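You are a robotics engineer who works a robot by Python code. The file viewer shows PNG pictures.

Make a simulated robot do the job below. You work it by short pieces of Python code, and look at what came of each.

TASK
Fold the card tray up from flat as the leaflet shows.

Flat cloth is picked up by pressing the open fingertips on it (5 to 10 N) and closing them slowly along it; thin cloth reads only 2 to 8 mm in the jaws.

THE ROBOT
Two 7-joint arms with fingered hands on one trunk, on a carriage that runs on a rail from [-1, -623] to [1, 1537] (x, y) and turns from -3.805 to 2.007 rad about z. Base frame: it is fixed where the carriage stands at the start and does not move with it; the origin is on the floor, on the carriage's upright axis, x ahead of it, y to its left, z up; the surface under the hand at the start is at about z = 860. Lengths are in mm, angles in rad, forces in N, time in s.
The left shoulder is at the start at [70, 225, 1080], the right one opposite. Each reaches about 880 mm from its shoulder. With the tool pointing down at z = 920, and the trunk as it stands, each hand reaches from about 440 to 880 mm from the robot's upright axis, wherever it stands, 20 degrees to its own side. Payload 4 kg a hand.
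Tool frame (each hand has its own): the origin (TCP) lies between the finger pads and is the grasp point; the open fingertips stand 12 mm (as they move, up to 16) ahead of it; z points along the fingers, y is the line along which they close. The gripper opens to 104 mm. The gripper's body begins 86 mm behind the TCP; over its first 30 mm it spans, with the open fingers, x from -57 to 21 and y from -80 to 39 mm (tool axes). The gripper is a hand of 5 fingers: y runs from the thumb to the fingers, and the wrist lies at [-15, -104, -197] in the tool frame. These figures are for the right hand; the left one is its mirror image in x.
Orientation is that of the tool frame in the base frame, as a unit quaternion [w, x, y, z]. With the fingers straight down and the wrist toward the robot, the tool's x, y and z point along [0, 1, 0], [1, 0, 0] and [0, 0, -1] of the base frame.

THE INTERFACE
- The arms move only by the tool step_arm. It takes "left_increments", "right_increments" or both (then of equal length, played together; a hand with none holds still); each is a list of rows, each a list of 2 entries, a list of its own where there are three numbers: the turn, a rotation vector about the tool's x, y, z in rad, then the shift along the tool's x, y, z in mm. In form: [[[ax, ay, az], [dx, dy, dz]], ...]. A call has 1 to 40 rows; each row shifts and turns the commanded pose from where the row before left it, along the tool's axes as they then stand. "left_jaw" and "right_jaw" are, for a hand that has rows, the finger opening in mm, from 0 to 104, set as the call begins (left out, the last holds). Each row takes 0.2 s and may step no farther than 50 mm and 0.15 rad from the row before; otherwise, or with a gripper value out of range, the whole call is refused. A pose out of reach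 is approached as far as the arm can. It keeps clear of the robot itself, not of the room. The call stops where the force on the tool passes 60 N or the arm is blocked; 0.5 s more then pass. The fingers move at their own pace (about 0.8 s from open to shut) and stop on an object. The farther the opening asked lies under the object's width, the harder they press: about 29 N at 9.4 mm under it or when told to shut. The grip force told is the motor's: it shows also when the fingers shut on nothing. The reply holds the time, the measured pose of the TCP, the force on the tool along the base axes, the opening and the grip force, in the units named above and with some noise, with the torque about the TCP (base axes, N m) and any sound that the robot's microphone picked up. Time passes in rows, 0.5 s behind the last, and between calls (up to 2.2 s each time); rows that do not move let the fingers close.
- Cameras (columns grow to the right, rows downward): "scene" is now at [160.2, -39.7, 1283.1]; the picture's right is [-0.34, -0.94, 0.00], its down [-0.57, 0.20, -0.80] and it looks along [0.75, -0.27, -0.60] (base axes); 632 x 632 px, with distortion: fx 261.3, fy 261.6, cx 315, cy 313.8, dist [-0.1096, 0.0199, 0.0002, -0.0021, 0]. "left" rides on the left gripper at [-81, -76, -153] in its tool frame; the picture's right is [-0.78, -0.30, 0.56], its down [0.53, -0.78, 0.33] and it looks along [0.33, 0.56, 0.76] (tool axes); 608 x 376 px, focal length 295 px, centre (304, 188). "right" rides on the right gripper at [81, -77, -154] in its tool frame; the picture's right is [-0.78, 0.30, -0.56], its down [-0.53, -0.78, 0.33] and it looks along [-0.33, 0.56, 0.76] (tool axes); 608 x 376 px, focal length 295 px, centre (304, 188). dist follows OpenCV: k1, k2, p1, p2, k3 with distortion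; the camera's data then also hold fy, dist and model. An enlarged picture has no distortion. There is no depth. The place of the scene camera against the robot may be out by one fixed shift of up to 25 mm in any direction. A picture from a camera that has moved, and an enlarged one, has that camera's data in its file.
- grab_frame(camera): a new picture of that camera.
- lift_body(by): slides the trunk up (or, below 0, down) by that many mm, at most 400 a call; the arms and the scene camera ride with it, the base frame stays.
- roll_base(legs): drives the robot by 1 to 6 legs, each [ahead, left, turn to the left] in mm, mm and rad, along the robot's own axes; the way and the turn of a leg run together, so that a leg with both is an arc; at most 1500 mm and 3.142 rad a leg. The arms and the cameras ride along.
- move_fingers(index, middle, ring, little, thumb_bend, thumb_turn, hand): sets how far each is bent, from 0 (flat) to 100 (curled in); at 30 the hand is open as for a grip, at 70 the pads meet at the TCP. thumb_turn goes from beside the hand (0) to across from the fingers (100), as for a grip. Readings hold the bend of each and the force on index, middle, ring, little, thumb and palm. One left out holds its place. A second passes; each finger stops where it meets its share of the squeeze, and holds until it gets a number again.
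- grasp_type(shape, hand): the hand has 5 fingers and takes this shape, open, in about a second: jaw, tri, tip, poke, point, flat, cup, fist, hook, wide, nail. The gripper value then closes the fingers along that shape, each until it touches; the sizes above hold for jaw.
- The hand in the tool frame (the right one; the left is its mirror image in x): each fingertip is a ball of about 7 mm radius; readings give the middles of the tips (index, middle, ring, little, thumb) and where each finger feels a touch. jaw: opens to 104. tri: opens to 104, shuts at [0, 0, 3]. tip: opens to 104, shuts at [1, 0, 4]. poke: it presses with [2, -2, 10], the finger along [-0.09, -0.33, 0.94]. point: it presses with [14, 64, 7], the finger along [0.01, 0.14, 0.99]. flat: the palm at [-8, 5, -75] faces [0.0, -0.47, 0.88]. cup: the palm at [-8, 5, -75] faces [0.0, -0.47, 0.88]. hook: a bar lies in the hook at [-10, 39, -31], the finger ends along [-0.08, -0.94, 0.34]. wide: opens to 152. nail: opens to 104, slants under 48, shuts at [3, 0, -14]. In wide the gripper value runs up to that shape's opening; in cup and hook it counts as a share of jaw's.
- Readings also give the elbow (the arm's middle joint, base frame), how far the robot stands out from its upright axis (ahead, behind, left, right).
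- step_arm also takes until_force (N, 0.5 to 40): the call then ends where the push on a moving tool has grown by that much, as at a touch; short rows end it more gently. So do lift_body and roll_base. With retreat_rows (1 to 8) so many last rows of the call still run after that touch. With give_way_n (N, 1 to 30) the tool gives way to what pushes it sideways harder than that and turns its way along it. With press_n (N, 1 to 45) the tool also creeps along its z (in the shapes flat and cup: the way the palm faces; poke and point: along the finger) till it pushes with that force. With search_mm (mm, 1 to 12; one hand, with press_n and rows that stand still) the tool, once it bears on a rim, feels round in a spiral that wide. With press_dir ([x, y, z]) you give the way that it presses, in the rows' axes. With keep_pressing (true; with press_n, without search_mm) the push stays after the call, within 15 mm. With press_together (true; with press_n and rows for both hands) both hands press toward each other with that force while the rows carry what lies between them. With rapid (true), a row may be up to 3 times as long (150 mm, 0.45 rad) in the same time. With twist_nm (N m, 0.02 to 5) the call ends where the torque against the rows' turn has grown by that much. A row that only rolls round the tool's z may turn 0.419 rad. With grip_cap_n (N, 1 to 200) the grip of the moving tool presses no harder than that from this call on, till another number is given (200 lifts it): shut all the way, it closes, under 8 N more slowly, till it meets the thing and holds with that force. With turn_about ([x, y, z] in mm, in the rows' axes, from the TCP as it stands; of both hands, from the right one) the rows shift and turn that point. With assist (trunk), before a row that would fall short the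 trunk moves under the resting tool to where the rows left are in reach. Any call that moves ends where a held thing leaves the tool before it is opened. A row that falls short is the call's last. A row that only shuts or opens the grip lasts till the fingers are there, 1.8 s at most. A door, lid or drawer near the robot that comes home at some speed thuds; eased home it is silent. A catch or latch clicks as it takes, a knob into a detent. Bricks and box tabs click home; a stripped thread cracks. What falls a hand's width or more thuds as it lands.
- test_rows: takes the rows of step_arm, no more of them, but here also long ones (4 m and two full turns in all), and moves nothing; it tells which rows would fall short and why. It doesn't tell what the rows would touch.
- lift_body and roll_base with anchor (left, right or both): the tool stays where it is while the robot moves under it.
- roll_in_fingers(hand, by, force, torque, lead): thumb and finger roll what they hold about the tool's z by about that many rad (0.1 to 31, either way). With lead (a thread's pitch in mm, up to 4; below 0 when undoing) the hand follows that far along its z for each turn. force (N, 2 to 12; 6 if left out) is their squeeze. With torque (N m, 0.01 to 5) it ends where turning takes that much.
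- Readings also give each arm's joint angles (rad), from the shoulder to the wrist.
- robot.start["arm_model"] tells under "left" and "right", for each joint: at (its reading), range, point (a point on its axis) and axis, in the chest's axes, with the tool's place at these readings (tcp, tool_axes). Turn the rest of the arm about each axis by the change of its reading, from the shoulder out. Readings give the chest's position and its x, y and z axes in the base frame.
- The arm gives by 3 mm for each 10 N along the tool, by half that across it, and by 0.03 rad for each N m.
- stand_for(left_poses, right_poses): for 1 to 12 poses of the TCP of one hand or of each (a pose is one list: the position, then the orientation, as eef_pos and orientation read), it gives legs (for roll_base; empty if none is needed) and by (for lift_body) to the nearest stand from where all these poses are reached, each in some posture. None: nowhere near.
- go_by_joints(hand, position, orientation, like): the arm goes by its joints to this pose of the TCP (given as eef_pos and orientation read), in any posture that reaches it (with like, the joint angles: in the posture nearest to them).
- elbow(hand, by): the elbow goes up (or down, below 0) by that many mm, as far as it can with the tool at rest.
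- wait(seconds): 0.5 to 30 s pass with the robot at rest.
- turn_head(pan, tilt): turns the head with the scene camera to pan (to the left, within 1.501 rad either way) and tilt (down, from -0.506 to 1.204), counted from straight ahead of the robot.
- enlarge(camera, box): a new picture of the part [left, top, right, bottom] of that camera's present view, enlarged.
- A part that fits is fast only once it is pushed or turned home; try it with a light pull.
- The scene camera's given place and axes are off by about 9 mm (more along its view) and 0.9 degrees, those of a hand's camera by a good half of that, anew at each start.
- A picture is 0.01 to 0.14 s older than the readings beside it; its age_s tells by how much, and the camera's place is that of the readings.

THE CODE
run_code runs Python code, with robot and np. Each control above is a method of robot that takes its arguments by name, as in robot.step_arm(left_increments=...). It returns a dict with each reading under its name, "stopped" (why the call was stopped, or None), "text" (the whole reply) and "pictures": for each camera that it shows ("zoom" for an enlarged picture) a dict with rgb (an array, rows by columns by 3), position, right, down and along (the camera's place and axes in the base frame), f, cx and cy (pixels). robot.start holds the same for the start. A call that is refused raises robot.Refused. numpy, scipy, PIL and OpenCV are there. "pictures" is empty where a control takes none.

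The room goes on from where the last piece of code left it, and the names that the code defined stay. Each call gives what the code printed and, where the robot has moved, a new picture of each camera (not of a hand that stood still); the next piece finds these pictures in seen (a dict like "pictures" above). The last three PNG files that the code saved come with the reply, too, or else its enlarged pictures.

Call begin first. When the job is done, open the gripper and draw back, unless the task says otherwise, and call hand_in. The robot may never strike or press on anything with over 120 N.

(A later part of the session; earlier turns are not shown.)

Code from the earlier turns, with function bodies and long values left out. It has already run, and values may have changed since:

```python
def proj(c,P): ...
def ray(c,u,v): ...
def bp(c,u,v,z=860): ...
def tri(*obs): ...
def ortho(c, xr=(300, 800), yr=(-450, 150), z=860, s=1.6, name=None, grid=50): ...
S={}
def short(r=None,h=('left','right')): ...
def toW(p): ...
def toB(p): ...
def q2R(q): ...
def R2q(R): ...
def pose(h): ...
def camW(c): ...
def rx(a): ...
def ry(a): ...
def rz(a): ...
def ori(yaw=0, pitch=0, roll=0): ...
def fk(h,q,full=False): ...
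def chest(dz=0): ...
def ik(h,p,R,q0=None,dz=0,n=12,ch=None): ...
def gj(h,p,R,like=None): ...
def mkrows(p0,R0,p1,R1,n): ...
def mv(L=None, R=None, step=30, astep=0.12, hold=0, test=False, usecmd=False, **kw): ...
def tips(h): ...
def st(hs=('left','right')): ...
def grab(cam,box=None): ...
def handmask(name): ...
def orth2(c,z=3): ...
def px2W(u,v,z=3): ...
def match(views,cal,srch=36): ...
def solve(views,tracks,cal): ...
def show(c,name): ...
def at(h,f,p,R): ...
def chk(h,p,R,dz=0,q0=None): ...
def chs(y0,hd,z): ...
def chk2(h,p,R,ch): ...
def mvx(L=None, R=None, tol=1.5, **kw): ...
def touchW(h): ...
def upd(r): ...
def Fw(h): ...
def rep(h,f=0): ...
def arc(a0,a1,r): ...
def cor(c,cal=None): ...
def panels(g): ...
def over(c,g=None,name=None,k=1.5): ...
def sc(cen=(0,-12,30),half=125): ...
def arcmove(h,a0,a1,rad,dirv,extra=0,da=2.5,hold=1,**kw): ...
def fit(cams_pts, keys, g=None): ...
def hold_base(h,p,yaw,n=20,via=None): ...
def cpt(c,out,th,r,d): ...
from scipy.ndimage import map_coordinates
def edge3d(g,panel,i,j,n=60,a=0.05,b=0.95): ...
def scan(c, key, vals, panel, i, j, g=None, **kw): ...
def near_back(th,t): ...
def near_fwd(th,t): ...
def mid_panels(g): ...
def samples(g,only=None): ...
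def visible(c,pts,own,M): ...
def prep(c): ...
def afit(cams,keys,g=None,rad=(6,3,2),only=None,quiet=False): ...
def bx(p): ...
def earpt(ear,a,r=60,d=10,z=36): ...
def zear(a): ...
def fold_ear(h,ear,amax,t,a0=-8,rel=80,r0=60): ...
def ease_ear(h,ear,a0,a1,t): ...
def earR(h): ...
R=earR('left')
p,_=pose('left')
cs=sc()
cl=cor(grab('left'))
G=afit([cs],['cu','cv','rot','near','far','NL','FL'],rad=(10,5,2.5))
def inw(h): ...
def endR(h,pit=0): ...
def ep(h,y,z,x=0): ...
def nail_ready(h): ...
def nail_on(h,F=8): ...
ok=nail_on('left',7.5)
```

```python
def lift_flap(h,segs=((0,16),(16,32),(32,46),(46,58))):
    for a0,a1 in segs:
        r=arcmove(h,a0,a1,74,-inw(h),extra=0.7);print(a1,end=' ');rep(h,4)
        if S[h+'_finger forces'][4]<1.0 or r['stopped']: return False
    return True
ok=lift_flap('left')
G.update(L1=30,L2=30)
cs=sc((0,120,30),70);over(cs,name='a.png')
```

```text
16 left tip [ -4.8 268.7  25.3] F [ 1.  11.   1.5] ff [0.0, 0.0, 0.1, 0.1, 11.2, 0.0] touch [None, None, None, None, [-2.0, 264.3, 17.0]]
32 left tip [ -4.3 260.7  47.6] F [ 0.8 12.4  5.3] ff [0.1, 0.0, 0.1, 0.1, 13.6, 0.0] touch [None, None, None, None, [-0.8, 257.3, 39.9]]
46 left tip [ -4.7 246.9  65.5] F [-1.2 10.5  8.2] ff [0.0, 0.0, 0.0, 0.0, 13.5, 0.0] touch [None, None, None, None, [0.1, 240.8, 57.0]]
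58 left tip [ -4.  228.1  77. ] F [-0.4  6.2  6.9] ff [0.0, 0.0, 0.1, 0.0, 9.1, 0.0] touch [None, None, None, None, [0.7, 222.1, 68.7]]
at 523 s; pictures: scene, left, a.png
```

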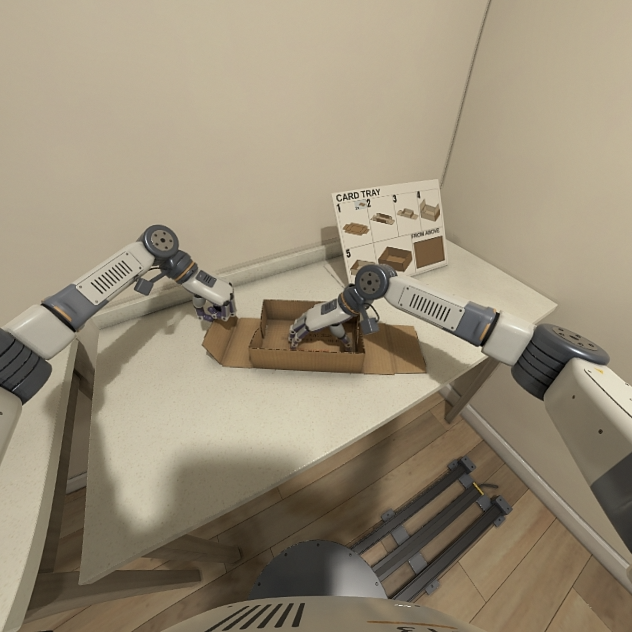

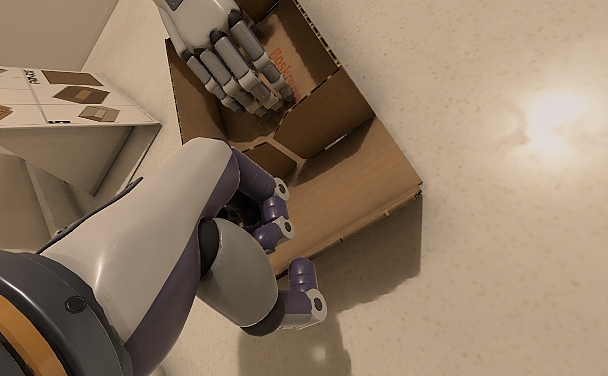

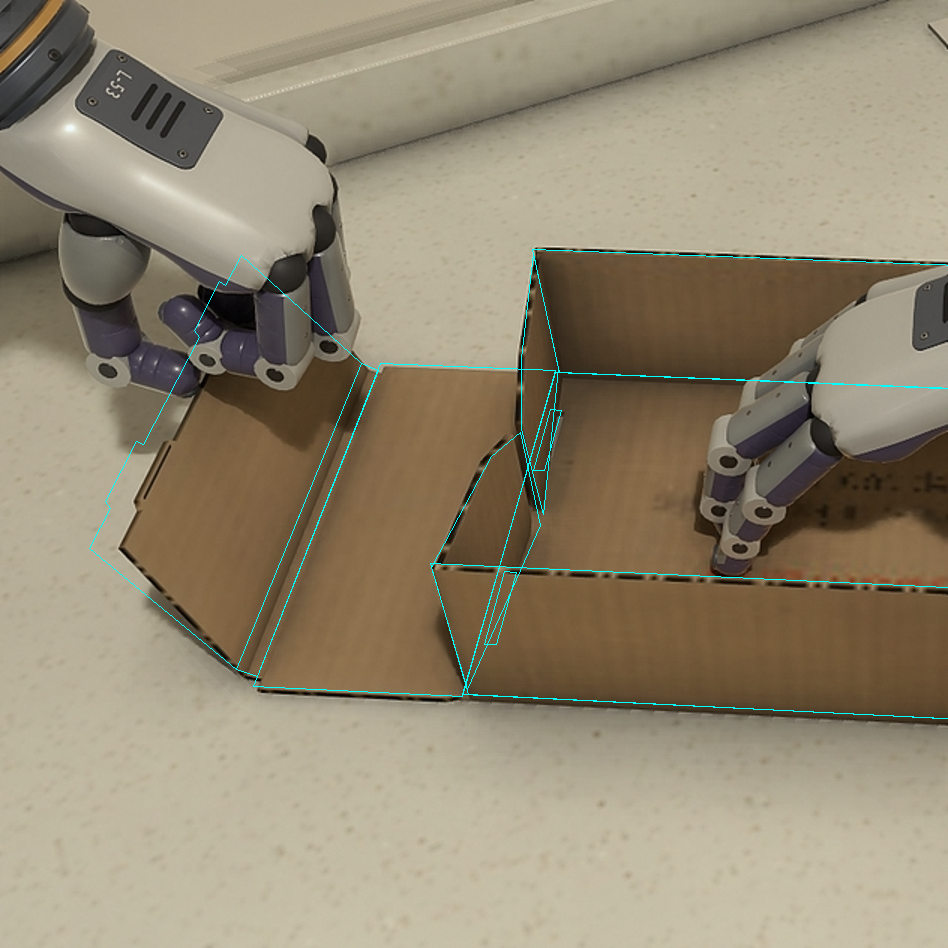

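```python
def release_flap(h):
    K=h[0].upper();p,_=pose(h);o=-inw(h)
    r=mv(**{K:[(p+o*18+[0,0,-4],None),(p+o*35+[0,0,8],None),(p+o*45+[0,0,45],None)]},step=5,hold=2);rep(h,4)
release_flap('left')
r=upd(robot.grasp_type(shape='flat',hand='left'));r=upd(robot.wait(seconds=2));print(S['left_fingertips'],S['left_bend'])
G.update(L1=17,L2=17)
cs=sc((0,120,30),70);cl=cor(grab('left'))
def gscan(cams,keys,vals,only):
    best=[]
    E=[prep(c) for c in cams]
    for v in vals:
        g=dict(G);g.update({k:v for k in keys});pts,tan,own,M=samples(g,only);s=0
        for c,e in zip(cams,E):
            uv=proj(c,pts);s+=map_coordinates(e,uv.T[::-1],order=1).sum()
        best.append(s)
    v=float(vals[int(np.argmax(best))]);G.update({k:v for k in keys});return v
print(gscan([cs,cl],['L1','L2'],np.arange(0,35,1.),['L2']))
G=afit([cs,cl],['L1','L2'],only=['L2'])
over(cs,name='a.png')
```

```text
left tip [ -4.9 270.4 117.2] F [ 0.2 -0.1  0.4] ff [0.0, 0.1, 0.0, 0.0, 0.1, 0.0] touch None
[[-10.8, 95.4, -23.4], [11.5, 106.0, -18.8], [31.5, 97.9, -24.4], [55.2, 74.9, -35.7], [-40.0, 56.6, -46.6]] [0.0, 0.0, 0.0, 1.0, 70.0, 0.0]
14.0
{'L1': 1.6, 'L2': 28.5} n 61 med 0.29
at 530 s; pictures: scene, left, a.png
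```

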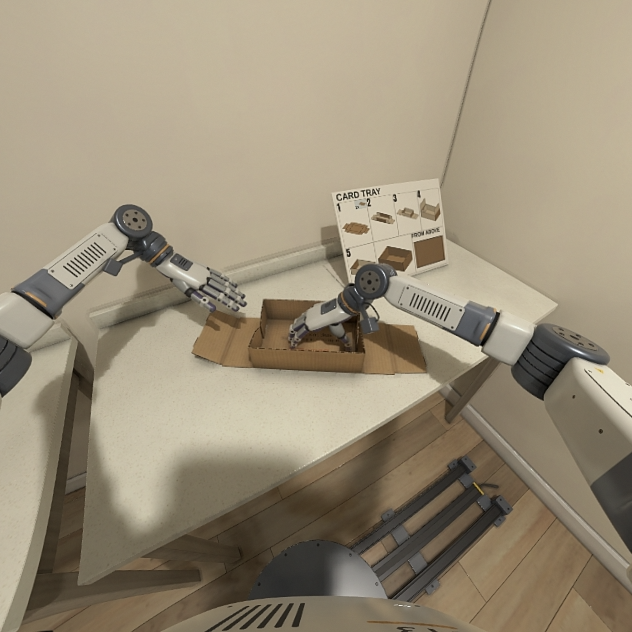

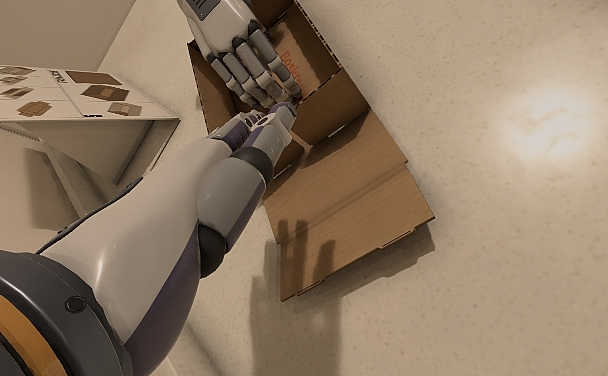

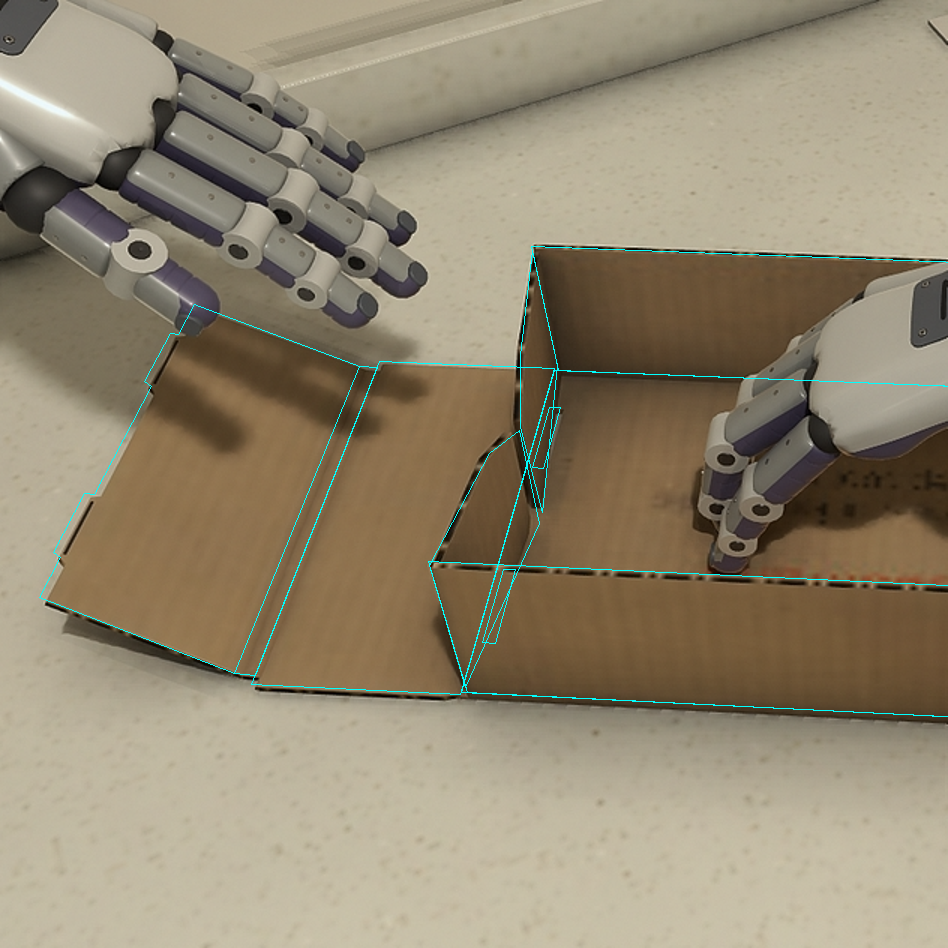

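```python
def wallpt(h,th,r=62,d=10,x=0):
    t=np.radians(th); return ep(h,127+r*np.cos(t)+d*np.sin(t),2.5+r*np.sin(t)-d*np.cos(t),x)
def flatR(h,pit=0,dy=16): return ori((-90+dy if h=='left' else 90-dy)+G['rot'],pit)
h='left';R=flatR(h,3)
w=[at(h,1,ep(h,290,110),R),at(h,1,ep(h,290,30),R),at(h,1,ep(h,282,11),R)]
t=mv(L=w,test=True)
if 'short' not in t['text']:
    r=mvx(L=w);rep(h,1);st(h)
    for y,z in((240,11),(222,12),(208,14),(196,17)):
        r=mv(L=at(h,1,ep(h,y,z),R),step=5,hold=2);rep(h,1)
        if r['stopped'] or max(S[h+'_finger forces'])>9:break
cs=sc((0,160,30),80);show(cs,'a.png')
```

```text
every row is in reach
left fingertips at the last pose, as now bent (base frame): [[657.0, 50.0, 875.0], [676.0, 34.0, 870.0], [698.0, 36.0, 875.0], [727.0, 52.0, 886.0], [641.0, 96.0, 896.0]]
left tip [ -5.6 271.   10.8] F [ 0.6 -0.1  0.6] ff [0.1, 0.1, 0.0, 0.1, 0.0, 0.0] touch None
left p [-48.8, 367.1, -14.0] y [0.31, -0.95, 0.06] z [0.01, -0.06, -1.0] F [0.6, -0.1, 0.6] ff [0.1, 0.1, 0.0, 0.1, 0.0, 0.0] open 95.9 q [1.02, 0.99, -1.1, 1.03, 2.03, -1.32, -1.51]
left tip [ -0.8 227.   10.9] F [-0.5 -0.6 -0.1] ff [0.4, 0.1, 0.0, 0.1, 0.1, 0.0] touch [[-35.5, 254.0, 50.2], None, None, None, None]
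left tip [ -4.5 211.8  11.6] F [-1.   0.8 -0.9] ff [0.6, 0.1, 0.0, 0.0, 0.1, 0.1] touch [[-34.0, 220.5, 33.7], None, None, None, None]
left tip [ -4.1 194.4  15.1] F [ 0.2  1.6 -0.4] ff [0.8, 0.9, 0.0, 0.1, 0.0, 0.0] touch [[-31.5, 192.6, 25.1], [-6.8, 199.5, 32.2], None, None, None]
left tip [ -1.3 184.9  16.2] F [-0.1  3.3 -0.5] ff [1.2, 1.3, 0.0, 0.0, 0.0, 0.1] touch [[-29.4, 191.3, 37.8], [-5.2, 189.7, 33.4], None, None, None]
at 540 s; pictures: scene, left, a.png
```

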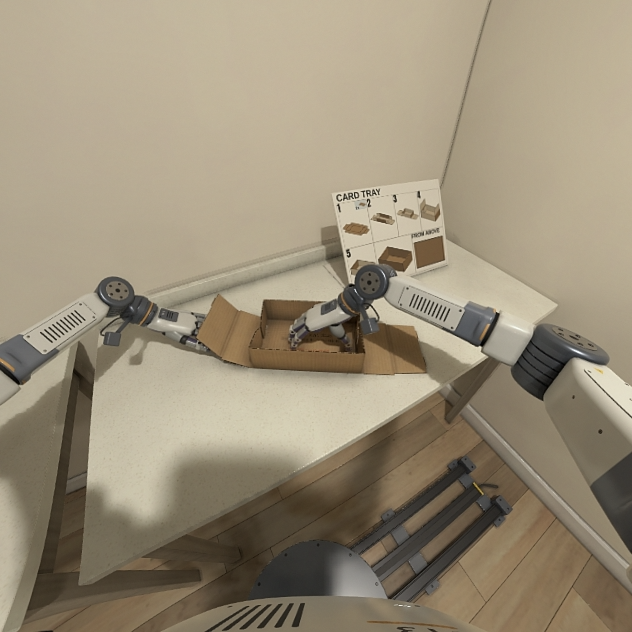

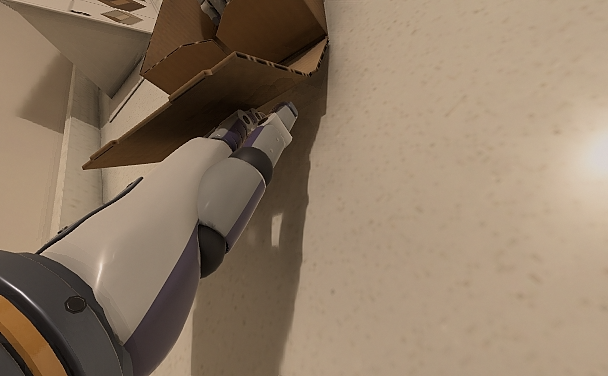

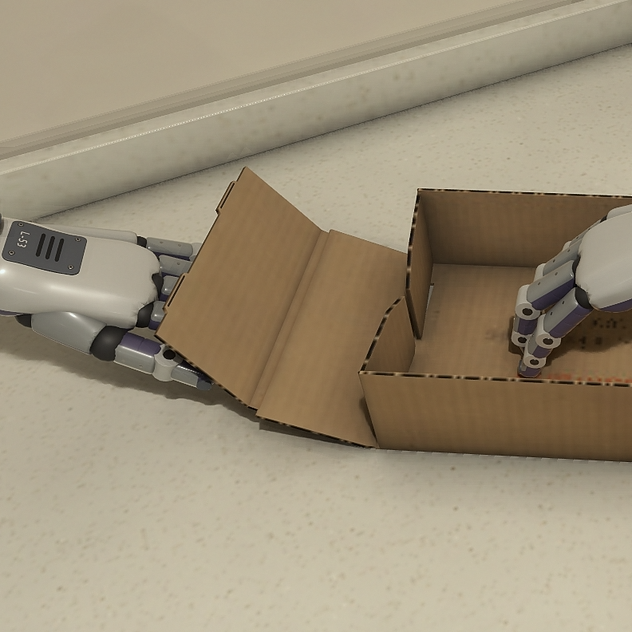

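```python
for ths in([28,36,44],[52,60,68],[75,81],[86],[90],[93]):
    r=mv(L=[at(h,1,wallpt(h,t,58),R) for t in ths],step=6,hold=2);print(ths[-1],end=' ');rep(h,1)
    if r['stopped'] or sum(S[h+'_finger forces'])>7:break
G.update(L=88,L1=10,L2=20)
cs=sc((0,110,60),70);cr=cor(grab('right'))
G=afit([cs,cr],['L','L2'],only=['L','L2'],rad=(10,5,3))
over(cs,name='a.png');show(cr,'b.png')
```

```text
44 left tip [ -0.3 164.3  33.1] F [-0.1  1.7 -1.4] ff [0.5, 1.5, 0.0, 0.1, 0.0, 0.1] touch [[-28.2, 163.1, 45.3], [-3.9, 169.6, 51.1], None, None, None]
68 left tip [ -1.5 143.7  54.8] F [-0.2  0.6 -1.5] ff [0.0, 2.2, 0.1, 0.0, 0.1, 0.0] touch [None, [-3.9, 134.6, 54.2], None, None, None]
81 left tip [  1.6 135.3  61.2] F [0.  1.2 0.6] ff [0.1, 1.6, 0.0, 0.0, 0.1, 0.1] touch [None, [-0.4, 125.6, 60.4], None, None, None]
86 left tip [ -2.  132.8  56.8] F [-0.5  2.2  0.3] ff [0.0, 1.5, 0.0, 0.0, 0.0, 0.0] touch [None, [-3.2, 123.5, 55.5], None, None, None]
90 left tip [ -0.7 126.2  58.2] F [-0.5  5.4 -0.5] ff [0.1, 4.8, 0.0, 0.0, 0.1, 0.0] touch [None, [-2.7, 118.8, 55.6], None, None, None]
93 left tip [ -1.8 124.9  58.9] F [-2.   8.7 -1.2] ff [0.1, 8.8, 0.1, 0.0, 0.0, 0.1] touch [None, [-3.3, 115.8, 56.0], None, None, None]
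{'L': 93.5, 'L2': 5.8} n 43 med 0.56
at 550 s; pictures: scene, left, a.png, b.png
```

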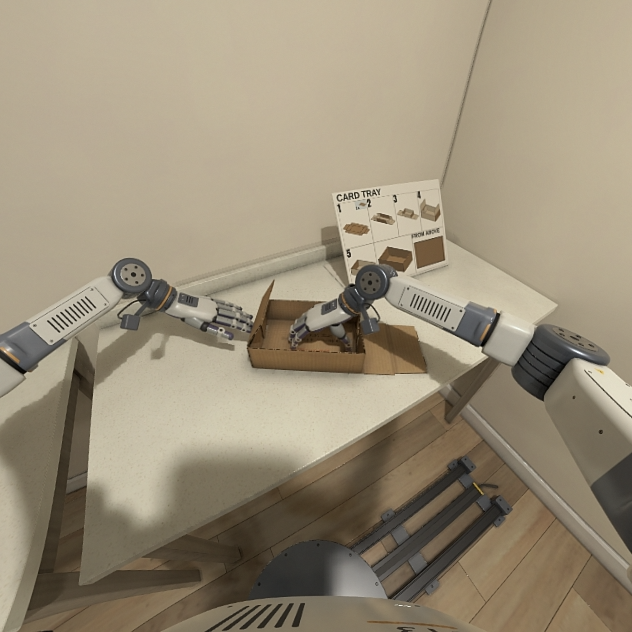

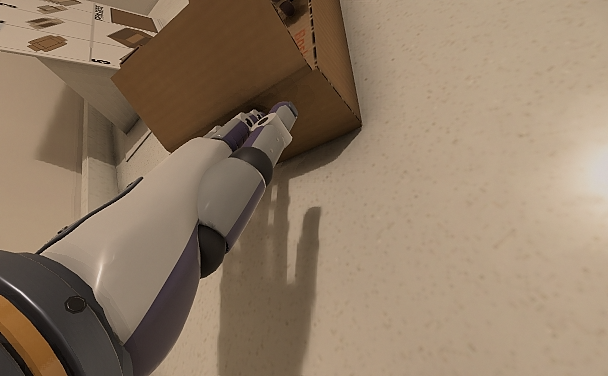

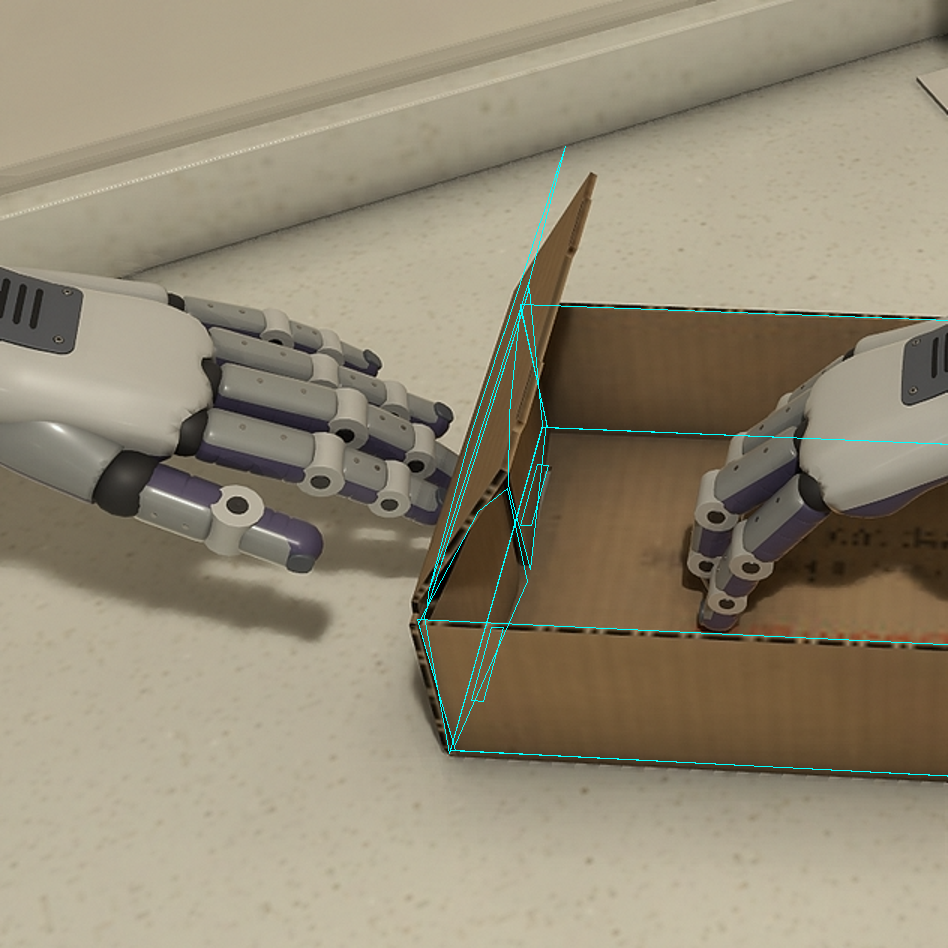

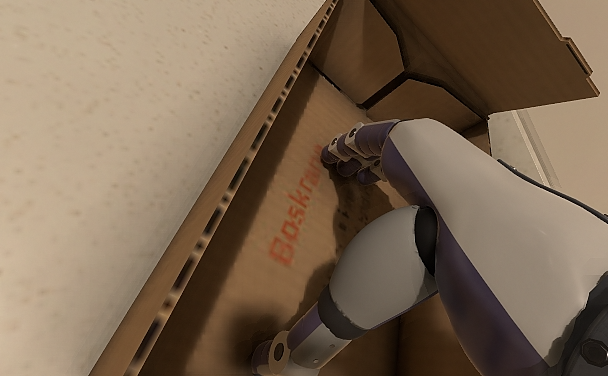

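```python
r=mv(L=at(h,1,wallpt(h,90,58),R),step=3,hold=2);r=upd(robot.wait(seconds=6));rep(h,1)
r=mv(L=[at(h,1,wallpt(h,t,58),R) for t in (80,70,60)]+[at(h,1,ep(h,215,60),R),at(h,1,ep(h,230,180),R)],step=12,hold=2);rep(h,1)
G.update(L=68,L1=10,L2=20)
cs=sc((0,110,60),70);cr=cor(grab('right'))
print(gscan([cs,cr],['L'],np.arange(50,90,1.),['L','L2']))
G=afit([cs,cr],['L','L2'],only=['L','L2'],rad=(8,5,3))
over(cs,name='a.png')
p,_=pose('right');r=mv(R=[(p+[0,0,20],None),(p+[0,0,130],None)],step=15)
r=mvx(R=([10,-270,140],endR('right',0)))
r=upd(robot.grasp_type(shape='wide',hand='left'));r=mv(L=(None,None),hold=10,left_jaw=110);print(S['left_fingertips'])
cs=sc();G=afit([cs],['cu','cv','rot'],rad=(6,3,2),only=['far','near','R','R2']);over(cs,name='b.png')
```

```text
left tip [  3.9 122.7  65.8] F [1.  9.8 0.1] ff [0.0, 9.5, 0.0, 0.0, 0.0, 0.0] touch [None, [2.9, 113.8, 64.9], None, None, None]
left tip [ -0.6 214.7 180.3] F [-1.1 -0.   0.1] ff [0.1, 0.1, 0.0, 0.0, 0.0, 0.0] touch None
71.0
{'L': 74.4, 'L2': 13.6} n 62 med 0.89
[[-6.4, 61.9, 0.7], [11.3, 61.5, 2.8], [26.3, 62.0, -0.3], [42.8, 60.1, -22.0], [0.2, -62.7, 0.4]]
{'cu': 6.0, 'cv': -13.4, 'rot': 1.0} n 144 med 0.26
at 572 s; pictures: scene, right, left, a.png, b.png
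```

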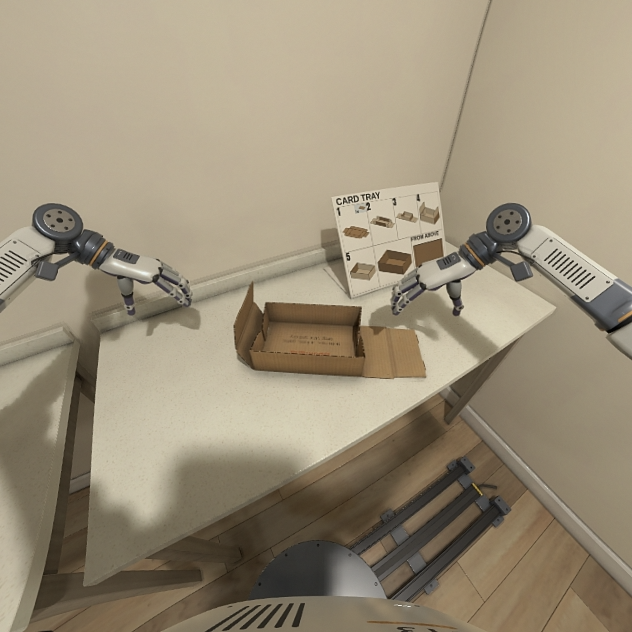

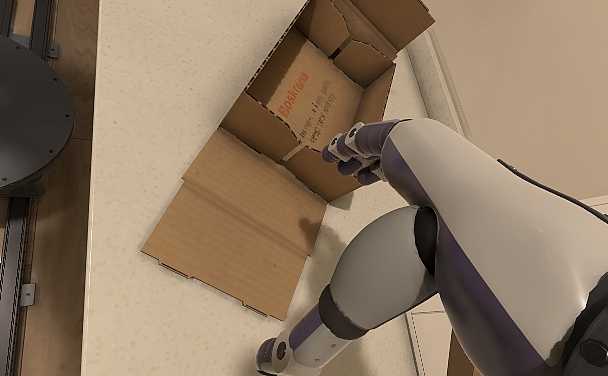

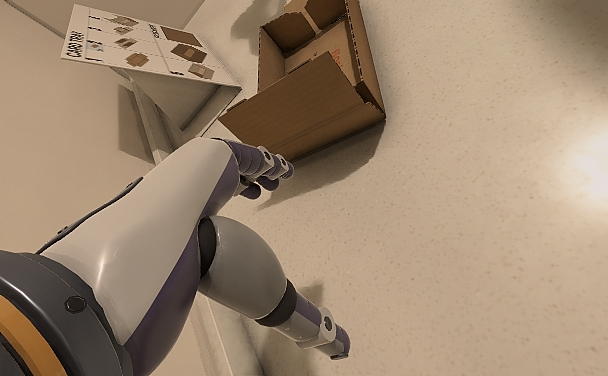

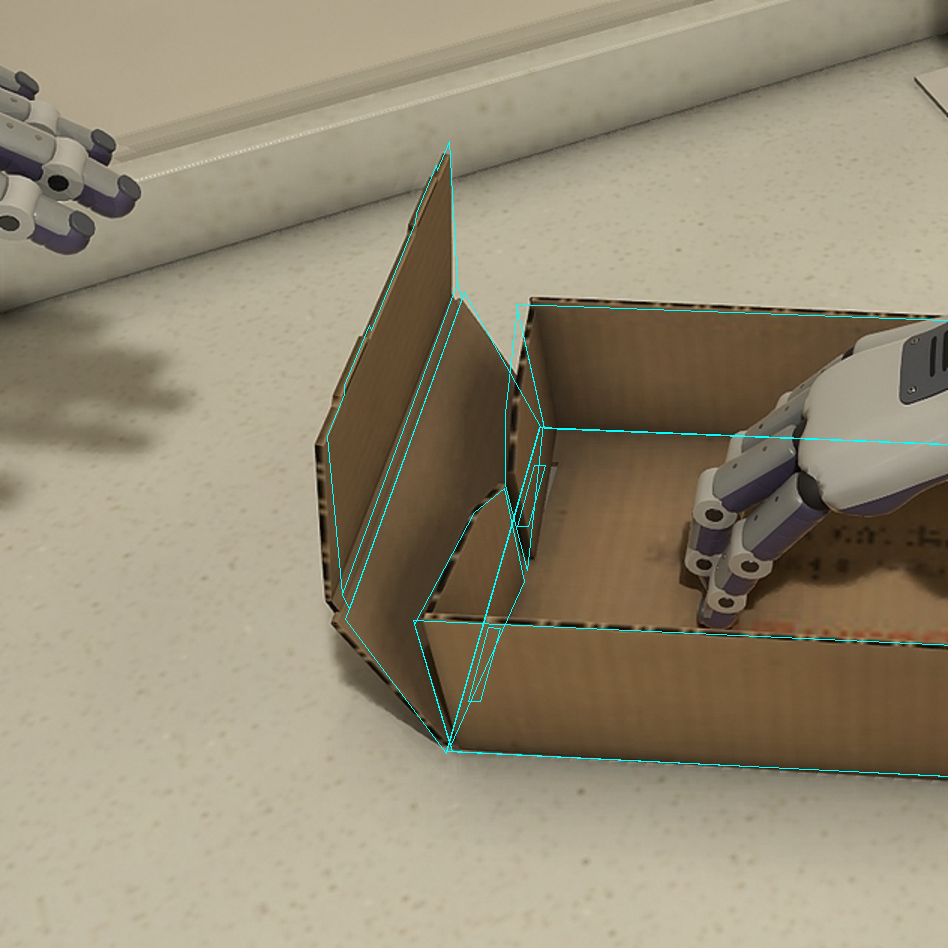

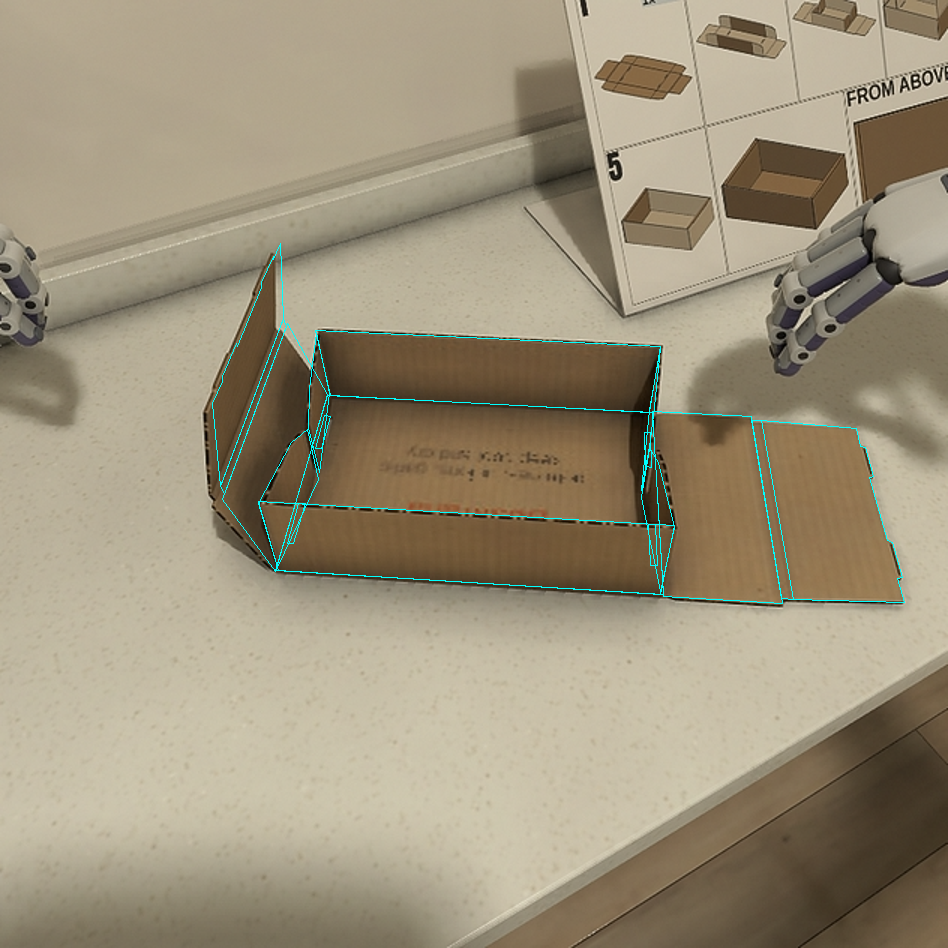

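```python
G['L']=71
def hold_diag(h,cx,cy,n=20,yaw=45):
    K=h[0].upper();sg=1 if h=='left' else -1
    R=ori(-sg*yaw+G['rot'],0.9);p,_=pose(h)
    w=[([p[0],p[1],max(p[2],200)],None),(bx([cx,cy,200]),R),(bx([cx,cy,110]),R)]
    r=mvx(**{K:w});r=mvx(**{K:(bx([cx,cy,22]),R)},step=15);print(tips(h))
    r=mv(**{K:(None,None)},hold=8,press_n=n,keep_pressing=True);rep(h)
hold_diag('left',-14,8,22)
cs=sc();G=afit([cs],['cu','cv','rot'],rad=(6,3,2),only=['far','near','R','R2'])
nail_ready('right');ok=nail_on('right',8.5);print(ok)
```

```text
[[ 31.53 -54.86  22.34]
 [ 43.64 -41.95  20.17]
 [ 54.44 -31.51  23.21]
 [ 64.36 -18.02  44.81]
 [-52.99  36.9   20.16]]
left tip [ 30.3 -52.    9.7] F [-2.7  2.8 22.2] ff [0.1, 8.9, 0.1, 0.1, 13.8, 0.0] touch [None, [45.1, -45.2, 3.4], None, None, [-57.7, 38.3, 3.1]]
{'cu': 6.2, 'cv': -13.6, 'rot': 1.0} n 138 med 0.25
[[4.9, -12.1, -49.0], [-8.3, -3.8, -46.8], [-25.0, -7.9, -55.0], [-37.0, -7.4, -61.4], [2.2, -22.8, -15.4]] [95.0, 93.0, 95.0, 96.0, 50.0, 100.0]
every row is in reach
right fingertips at the last pose, as now bent (base frame): [[372.0, -444.0, 905.0], [388.0, -445.0, 903.0], [400.0, -456.0, 911.0], [409.0, -462.0, 917.0], [367.0, -456.0, 872.0]]
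right p [13.6, -286.8, -4.4] y [-0.01, 1.0, -0.06] z [-0.0, -0.06, -1.0] F [-0.7, -0.1, -0.1] ff [0.0, 0.0, 0.0, 0.0, 0.0, 0.0] open 21.0 q [1.06, 0.83, -1.18, 1.32, 1.79, -1.23, -1.17]
right tip [  10.8 -309.6    6.7] F [-0.   0.2  2.8] ff [0.0, 0.1, 0.0, 0.0, 2.7, 0.1] touch [None, None, None, None, [12.8, -306.4, -0.7]]
right tip [  12.6 -305.9    8.5] F [-0.2 -0.6  1.6] ff [0.0, 0.0, 0.0, 0.0, 1.7, 0.0] touch [None, None, None, None, [15.6, -302.8, 1.1]]
right tip [  12.1 -303.5    8. ] F [-0.4 -0.1  3.7] ff [0.0, 0.1, 0.0, 0.1, 3.3, 0.1] touch [None, None, None, None, [14.8, -300.1, 0.0]]
right tip [  10.9 -301.8    8.5] F [-0.1 -1.4  2.9] ff [0.0, 0.0, 0.1, 0.0, 3.0, 0.0] touch [None, None, None, None, [14.7, -298.1, 0.8]]
right tip [  11.9 -298.8    7.8] F [ 0.1 -2.   2. ] ff [0.0, 0.0, 0.1, 0.1, 3.2, 0.0] touch [None, None, None, None, [14.3, -294.4, 1.3]]
right tip [  12.  -299.5    8.3] F [ 0.7 -3.9  2.7] ff [0.1, 0.1, 0.1, 0.0, 5.4, 0.0] touch [None, None, None, None, [14.0, -294.1, 0.3]]
right tip [  12.3 -300.     7.9] F [ 0.6 -7.3  2.2] ff [0.1, 0.1, 0.0, 0.1, 7.6, 0.0] touch [None, None, None, None, [14.3, -293.8, 1.6]]
right tip [   9.8 -298.9    8.7] F [ 1.1 -8.4  4.2] ff [0.0, 0.0, 0.0, 0.0, 10.6, 0.0] touch [None, None, None, None, [12.7, -293.1, 1.9]]
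right tip [  11.2 -298.     7.7] F [  0.9 -11.1   4.1] ff [0.0, 0.0, 0.0, 0.0, 12.6, 0.0] touch [None, None, None, None, [13.9, -292.5, 1.1]]
True
at 601 s; pictures: scene, right, left, 493_zoom.png
```

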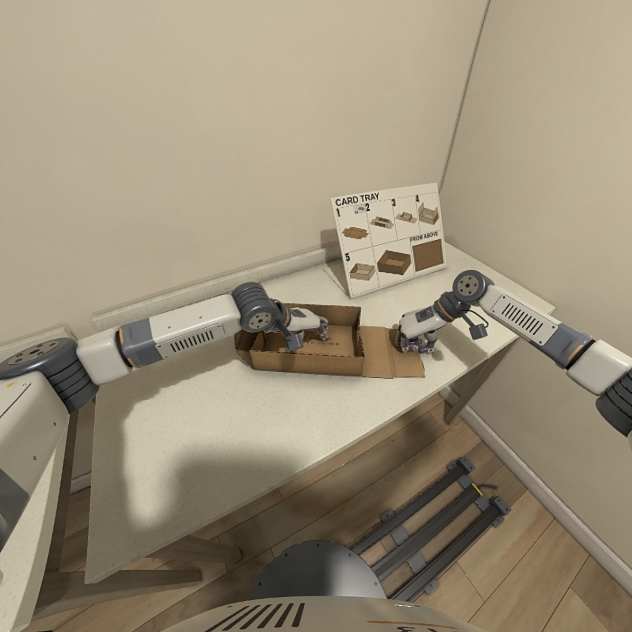

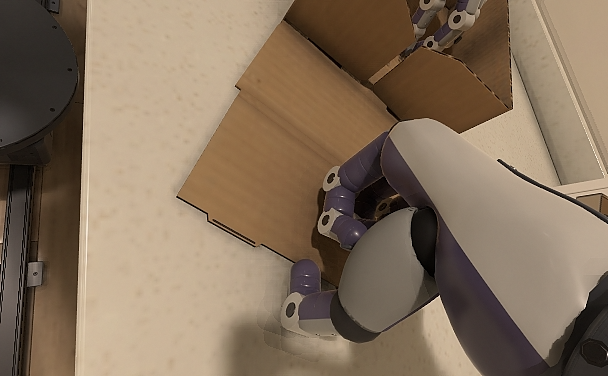

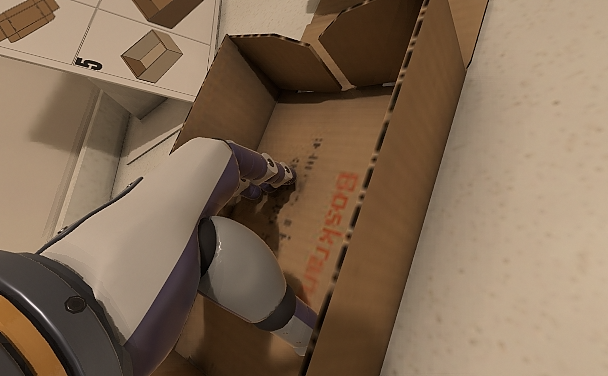

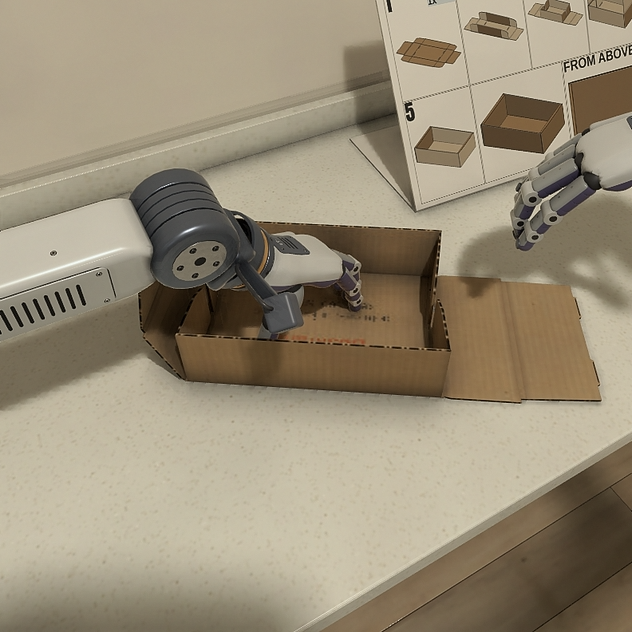

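```python
ok=lift_flap('right');r=upd(robot.wait(seconds=1));release_flap('right')
r=upd(robot.grasp_type(shape='flat',hand='right'));r=upd(robot.wait(seconds=2));print(S['right_fingertips'],S['right_bend'])
cs=sc((0,-170,30),70);cr=cor(grab('right'))
print(gscan([cs,cr],['R1','R2'],np.arange(0,35,1.),['R2']))
over(cs,name='a.png')
```

```text
16 right tip [  11.9 -295.7   26.6] F [  1.3 -11.6   1.2] ff [0.0, 0.1, 0.0, 0.0, 11.7, 0.0] touch [None, None, None, None, [14.6, -292.1, 18.0]]
32 right tip [  11.4 -286.8   47.8] F [  1.2 -14.    6.3] ff [0.0, 0.0, 0.0, 0.0, 14.7, 0.1] touch [None, None, None, None, [14.9, -283.6, 39.4]]
46 right tip [  11.5 -271.    65.7] F [ -0.3 -10.    7.9] ff [0.0, 0.0, 0.0, 0.1, 13.6, 0.0] touch [None, None, None, None, [13.9, -266.8, 58.0]]
58 right tip [   9.1 -253.4   77.9] F [-0.1 -5.7  8.4] ff [0.0, 0.1, 0.1, 0.0, 10.2, 0.0] touch [None, None, None, None, [13.5, -248.3, 68.7]]
right tip [  11.3 -296.9  115.8] F [-1.1 -0.  -0.4] ff [0.1, 0.0, 0.1, 0.0, 0.0, 0.0] touch None
[[12.1, 95.9, -24.7], [-10.7, 106.0, -19.0], [-31.8, 98.2, -24.4], [-55.9, 74.7, -35.2], [40.0, 56.3, -46.6]] [0.0, 0.0, 0.0, 0.0, 70.0, 0.0]
16.0
at 615 s; pictures: scene, right, a.png
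```

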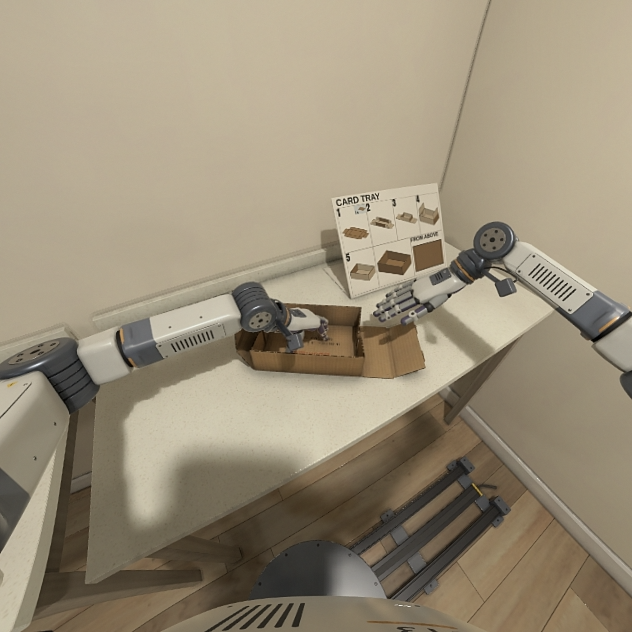

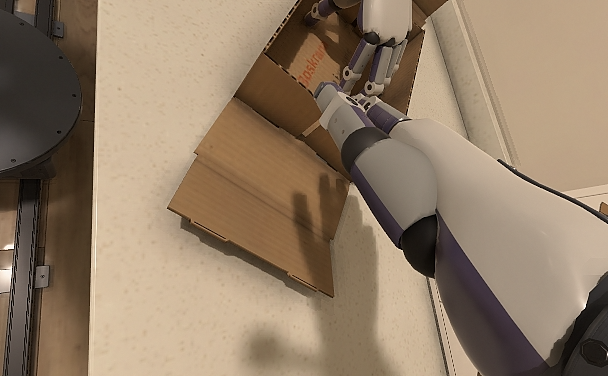

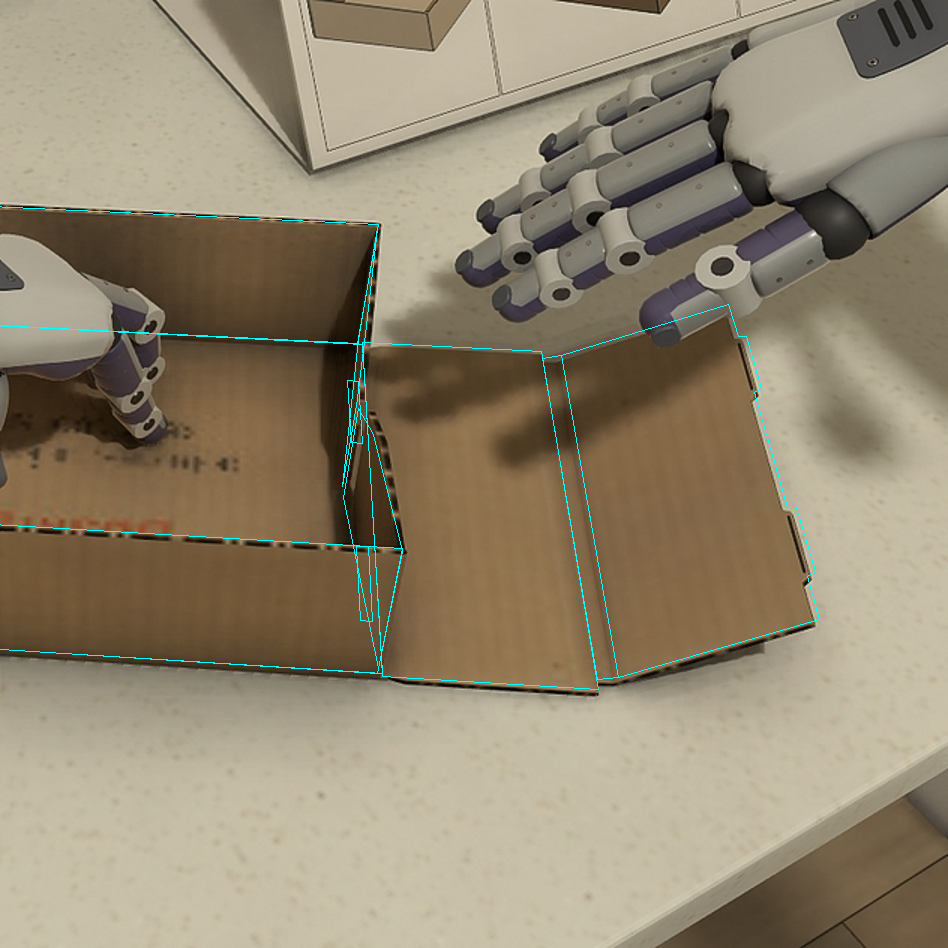

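```python
h='right';R=flatR(h,3,12)
w=[at(h,1,ep(h,292,110),R),at(h,1,ep(h,292,30),R),at(h,1,ep(h,282,11),R)]
t=mv(R=w,test=True)
if 'short' not in t['text']:
    r=mvx(R=w);rep(h,1);st(h);good=True
    for y,z in((240,11),(222,12),(208,14),(196,17)):
        r=mv(R=at(h,1,ep(h,y,z),R),step=5,hold=2,usecmd=True);rep(h,1)
        if r['stopped'] or max(S[h+'_finger forces'])>9:good=False;break
    if good:
      for ths in([28,36,44],[52,60,68],[75,81],[86],[89],[91]):
        r=mv(R=[at(h,1,wallpt(h,t,58),R) for t in ths],step=6,hold=2,usecmd=True);print(ths[-1],end=' ');rep(h,1)
        if r['stopped'] or sum(S[h+'_finger forces'])>4.5:break
cs=sc((0,-140,60),70);show(cs,'a.png');show(cor(grab('left')),'b.png')
```

```text
every row is in reach
right fingertips at the last pose, as now bent (base frame): [[351.0, -436.0, 877.0], [375.0, -445.0, 872.0], [384.0, -465.0, 876.0], [383.0, -498.0, 887.0], [302.0, -444.0, 897.0]]
right tip [  10.4 -295.9   11.4] F [ 0.3 -0.1 -0.5] ff [0.0, 0.0, 0.0, 0.0, 0.0, 0.0] touch None
right p [-19.8, -396.9, -13.1] y [0.19, 0.98, 0.05] z [0.01, 0.05, -1.0] F [0.3, -0.1, -0.5] ff [0.0, 0.0, 0.0, 0.0, 0.0, 0.0] open 0.2 q [0.85, 1.11, -1.04, 1.39, 1.97, -1.11, -1.29]
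right tip [  10.9 -252.7   13.9] F [-0.3 -0.6  0. ] ff [0.1, 0.1, 0.0, 0.0, 0.0, 0.1] touch None
right tip [   9.2 -237.1   11.1] F [-0.1 -0.8 -1.6] ff [0.0, 1.0, 0.0, 0.1, 0.0, 0.2] touch [None, [7.1, -242.4, 28.4], None, None, None]
right tip [  10.2 -219.7   14.9] F [ 0.1 -1.6 -1.5] ff [0.4, 1.6, 0.0, 0.1, 0.0, 0.1] touch [None, [9.7, -219.3, 23.0], None, None, None]
right tip [   9.4 -209.    21.6] F [-0.7 -2.2 -1.4] ff [0.0, 2.3, 0.1, 0.1, 0.0, 0.0] touch [None, [7.2, -213.1, 40.9], None, None, None]
44 right tip [  10.2 -191.3   28.8] F [-0.3 -0.8 -2.7] ff [0.0, 2.1, 0.0, 0.1, 0.0, 0.0] touch [None, [7.2, -197.1, 48.0], None, None, None]
68 right tip [  10.  -169.5   54.8] F [ 0.  -1.8 -1. ] ff [0.1, 2.3, 0.0, 0.0, 0.0, 0.0] touch [None, [7.1, -160.9, 55.2], None, None, None]
81 right tip [   5.6 -161.5   60.4] F [ 0.5 -1.8 -0.6] ff [0.0, 1.9, 0.0, 0.1, 0.0, 0.0] touch [None, [3.6, -152.0, 58.4], None, None, None]
86 right tip [   9.2 -155.    58.6] F [-0.2 -1.6  0.2] ff [0.1, 1.5, 0.0, 0.0, 0.0, 0.0] touch [None, [6.0, -144.1, 58.2], None, None, None]
89 right tip [   7.4 -151.4   58.1] F [-0.2 -1.9  0. ] ff [0.0, 2.4, 0.0, 0.1, 0.0, 0.0] touch [None, [4.2, -142.3, 57.6], None, None, None]
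91 right tip [   7.6 -153.9   59.8] F [-1.  -3.3 -0.8] ff [0.1, 3.4, 0.0, 0.0, 0.1, 0.1] touch [None, [3.7, -143.8, 58.7], None, None, None]
at 635 s; pictures: scene, right, a.png, b.png
```

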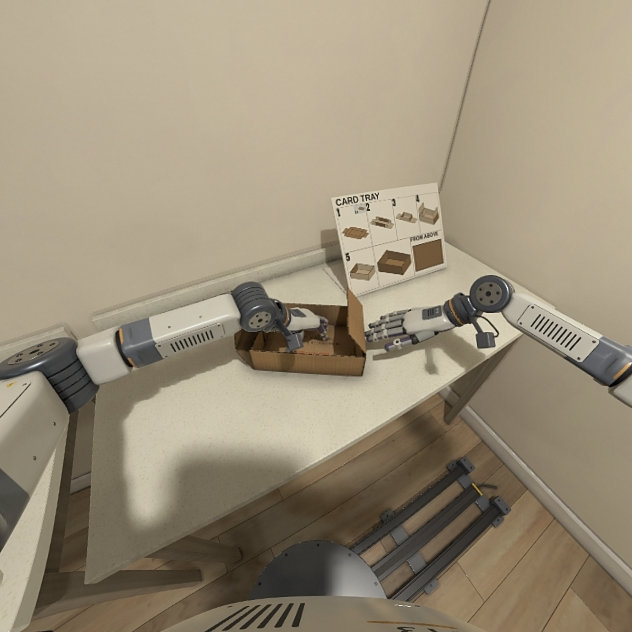

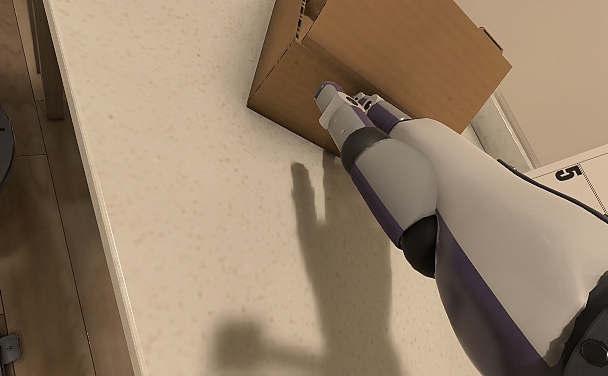

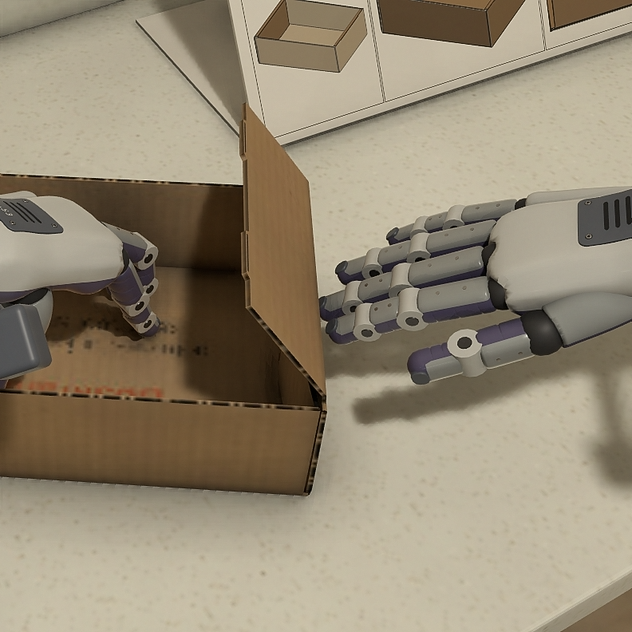

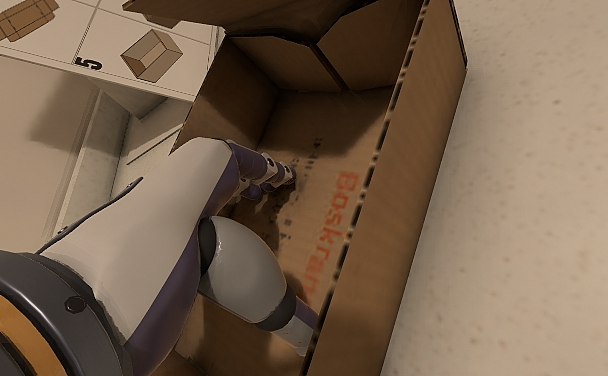

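```python
h='right'
r=upd(robot.wait(seconds=7));rep(h,1)
r=mv(R=[at(h,1,wallpt(h,t,58),R) for t in (80,70,60)]+[at(h,1,ep(h,205,70),R),at(h,1,ep(h,205,130),R)],step=12,hold=2,usecmd=True)
p,_=pose('left');r=mv(L=(p+[0,0,22],None),step=10)
R2=ori(-42+G['rot'],0.9)
r=mvx(L=(bx([-10,38,24]),R2),step=15,left_jaw=104);print(tips('left'))
r=mv(L=(None,None),hold=8,press_n=20,keep_pressing=True);rep('left')
G.update(R=70,R1=14,R2=14)
cs=sc((0,-60,50),100);cl=cor(grab('left'));cr=cor(grab('right'))
G=afit([cs],['cu','cv','rot','R','R2'],only=['far','near','R','R2'],rad=(8,4,2))
over(cs,name='a.png');over(cl,name='b.png',k=2)
```

```text
right tip [   8.7 -152.4   61.9] F [-1.4 -6.9  0.4] ff [0.0, 6.9, 0.0, 0.1, 0.1, 0.1] touch [None, [7.4, -144.4, 61.9], None, None, None]
STOPPED: stopped in row 3 (left hand): the held thing left the tool; the commanded pose is now the measured one
[[ 34.71 -18.61  21.17]
 [ 46.99  -5.71  19.97]
 [ 57.08   5.43  24.57]
 [ 63.15  20.58  42.67]
 [-50.16  63.01  19.96]]
left tip [ 35.8 -21.3  11.1] F [-4.8  2.9 19.6] ff [0.0, 13.2, 0.0, 0.0, 7.4, 0.0] touch [None, [47.1, -12.7, 1.2], None, None, [-50.1, 61.7, 2.2]]
{'cu': 6.2, 'cv': -14.6, 'rot': 1.0, 'R': 68.0, 'R2': 21.8} n 146 med 0.25
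at 651 s; pictures: scene, right, left, a.png, b.png
```

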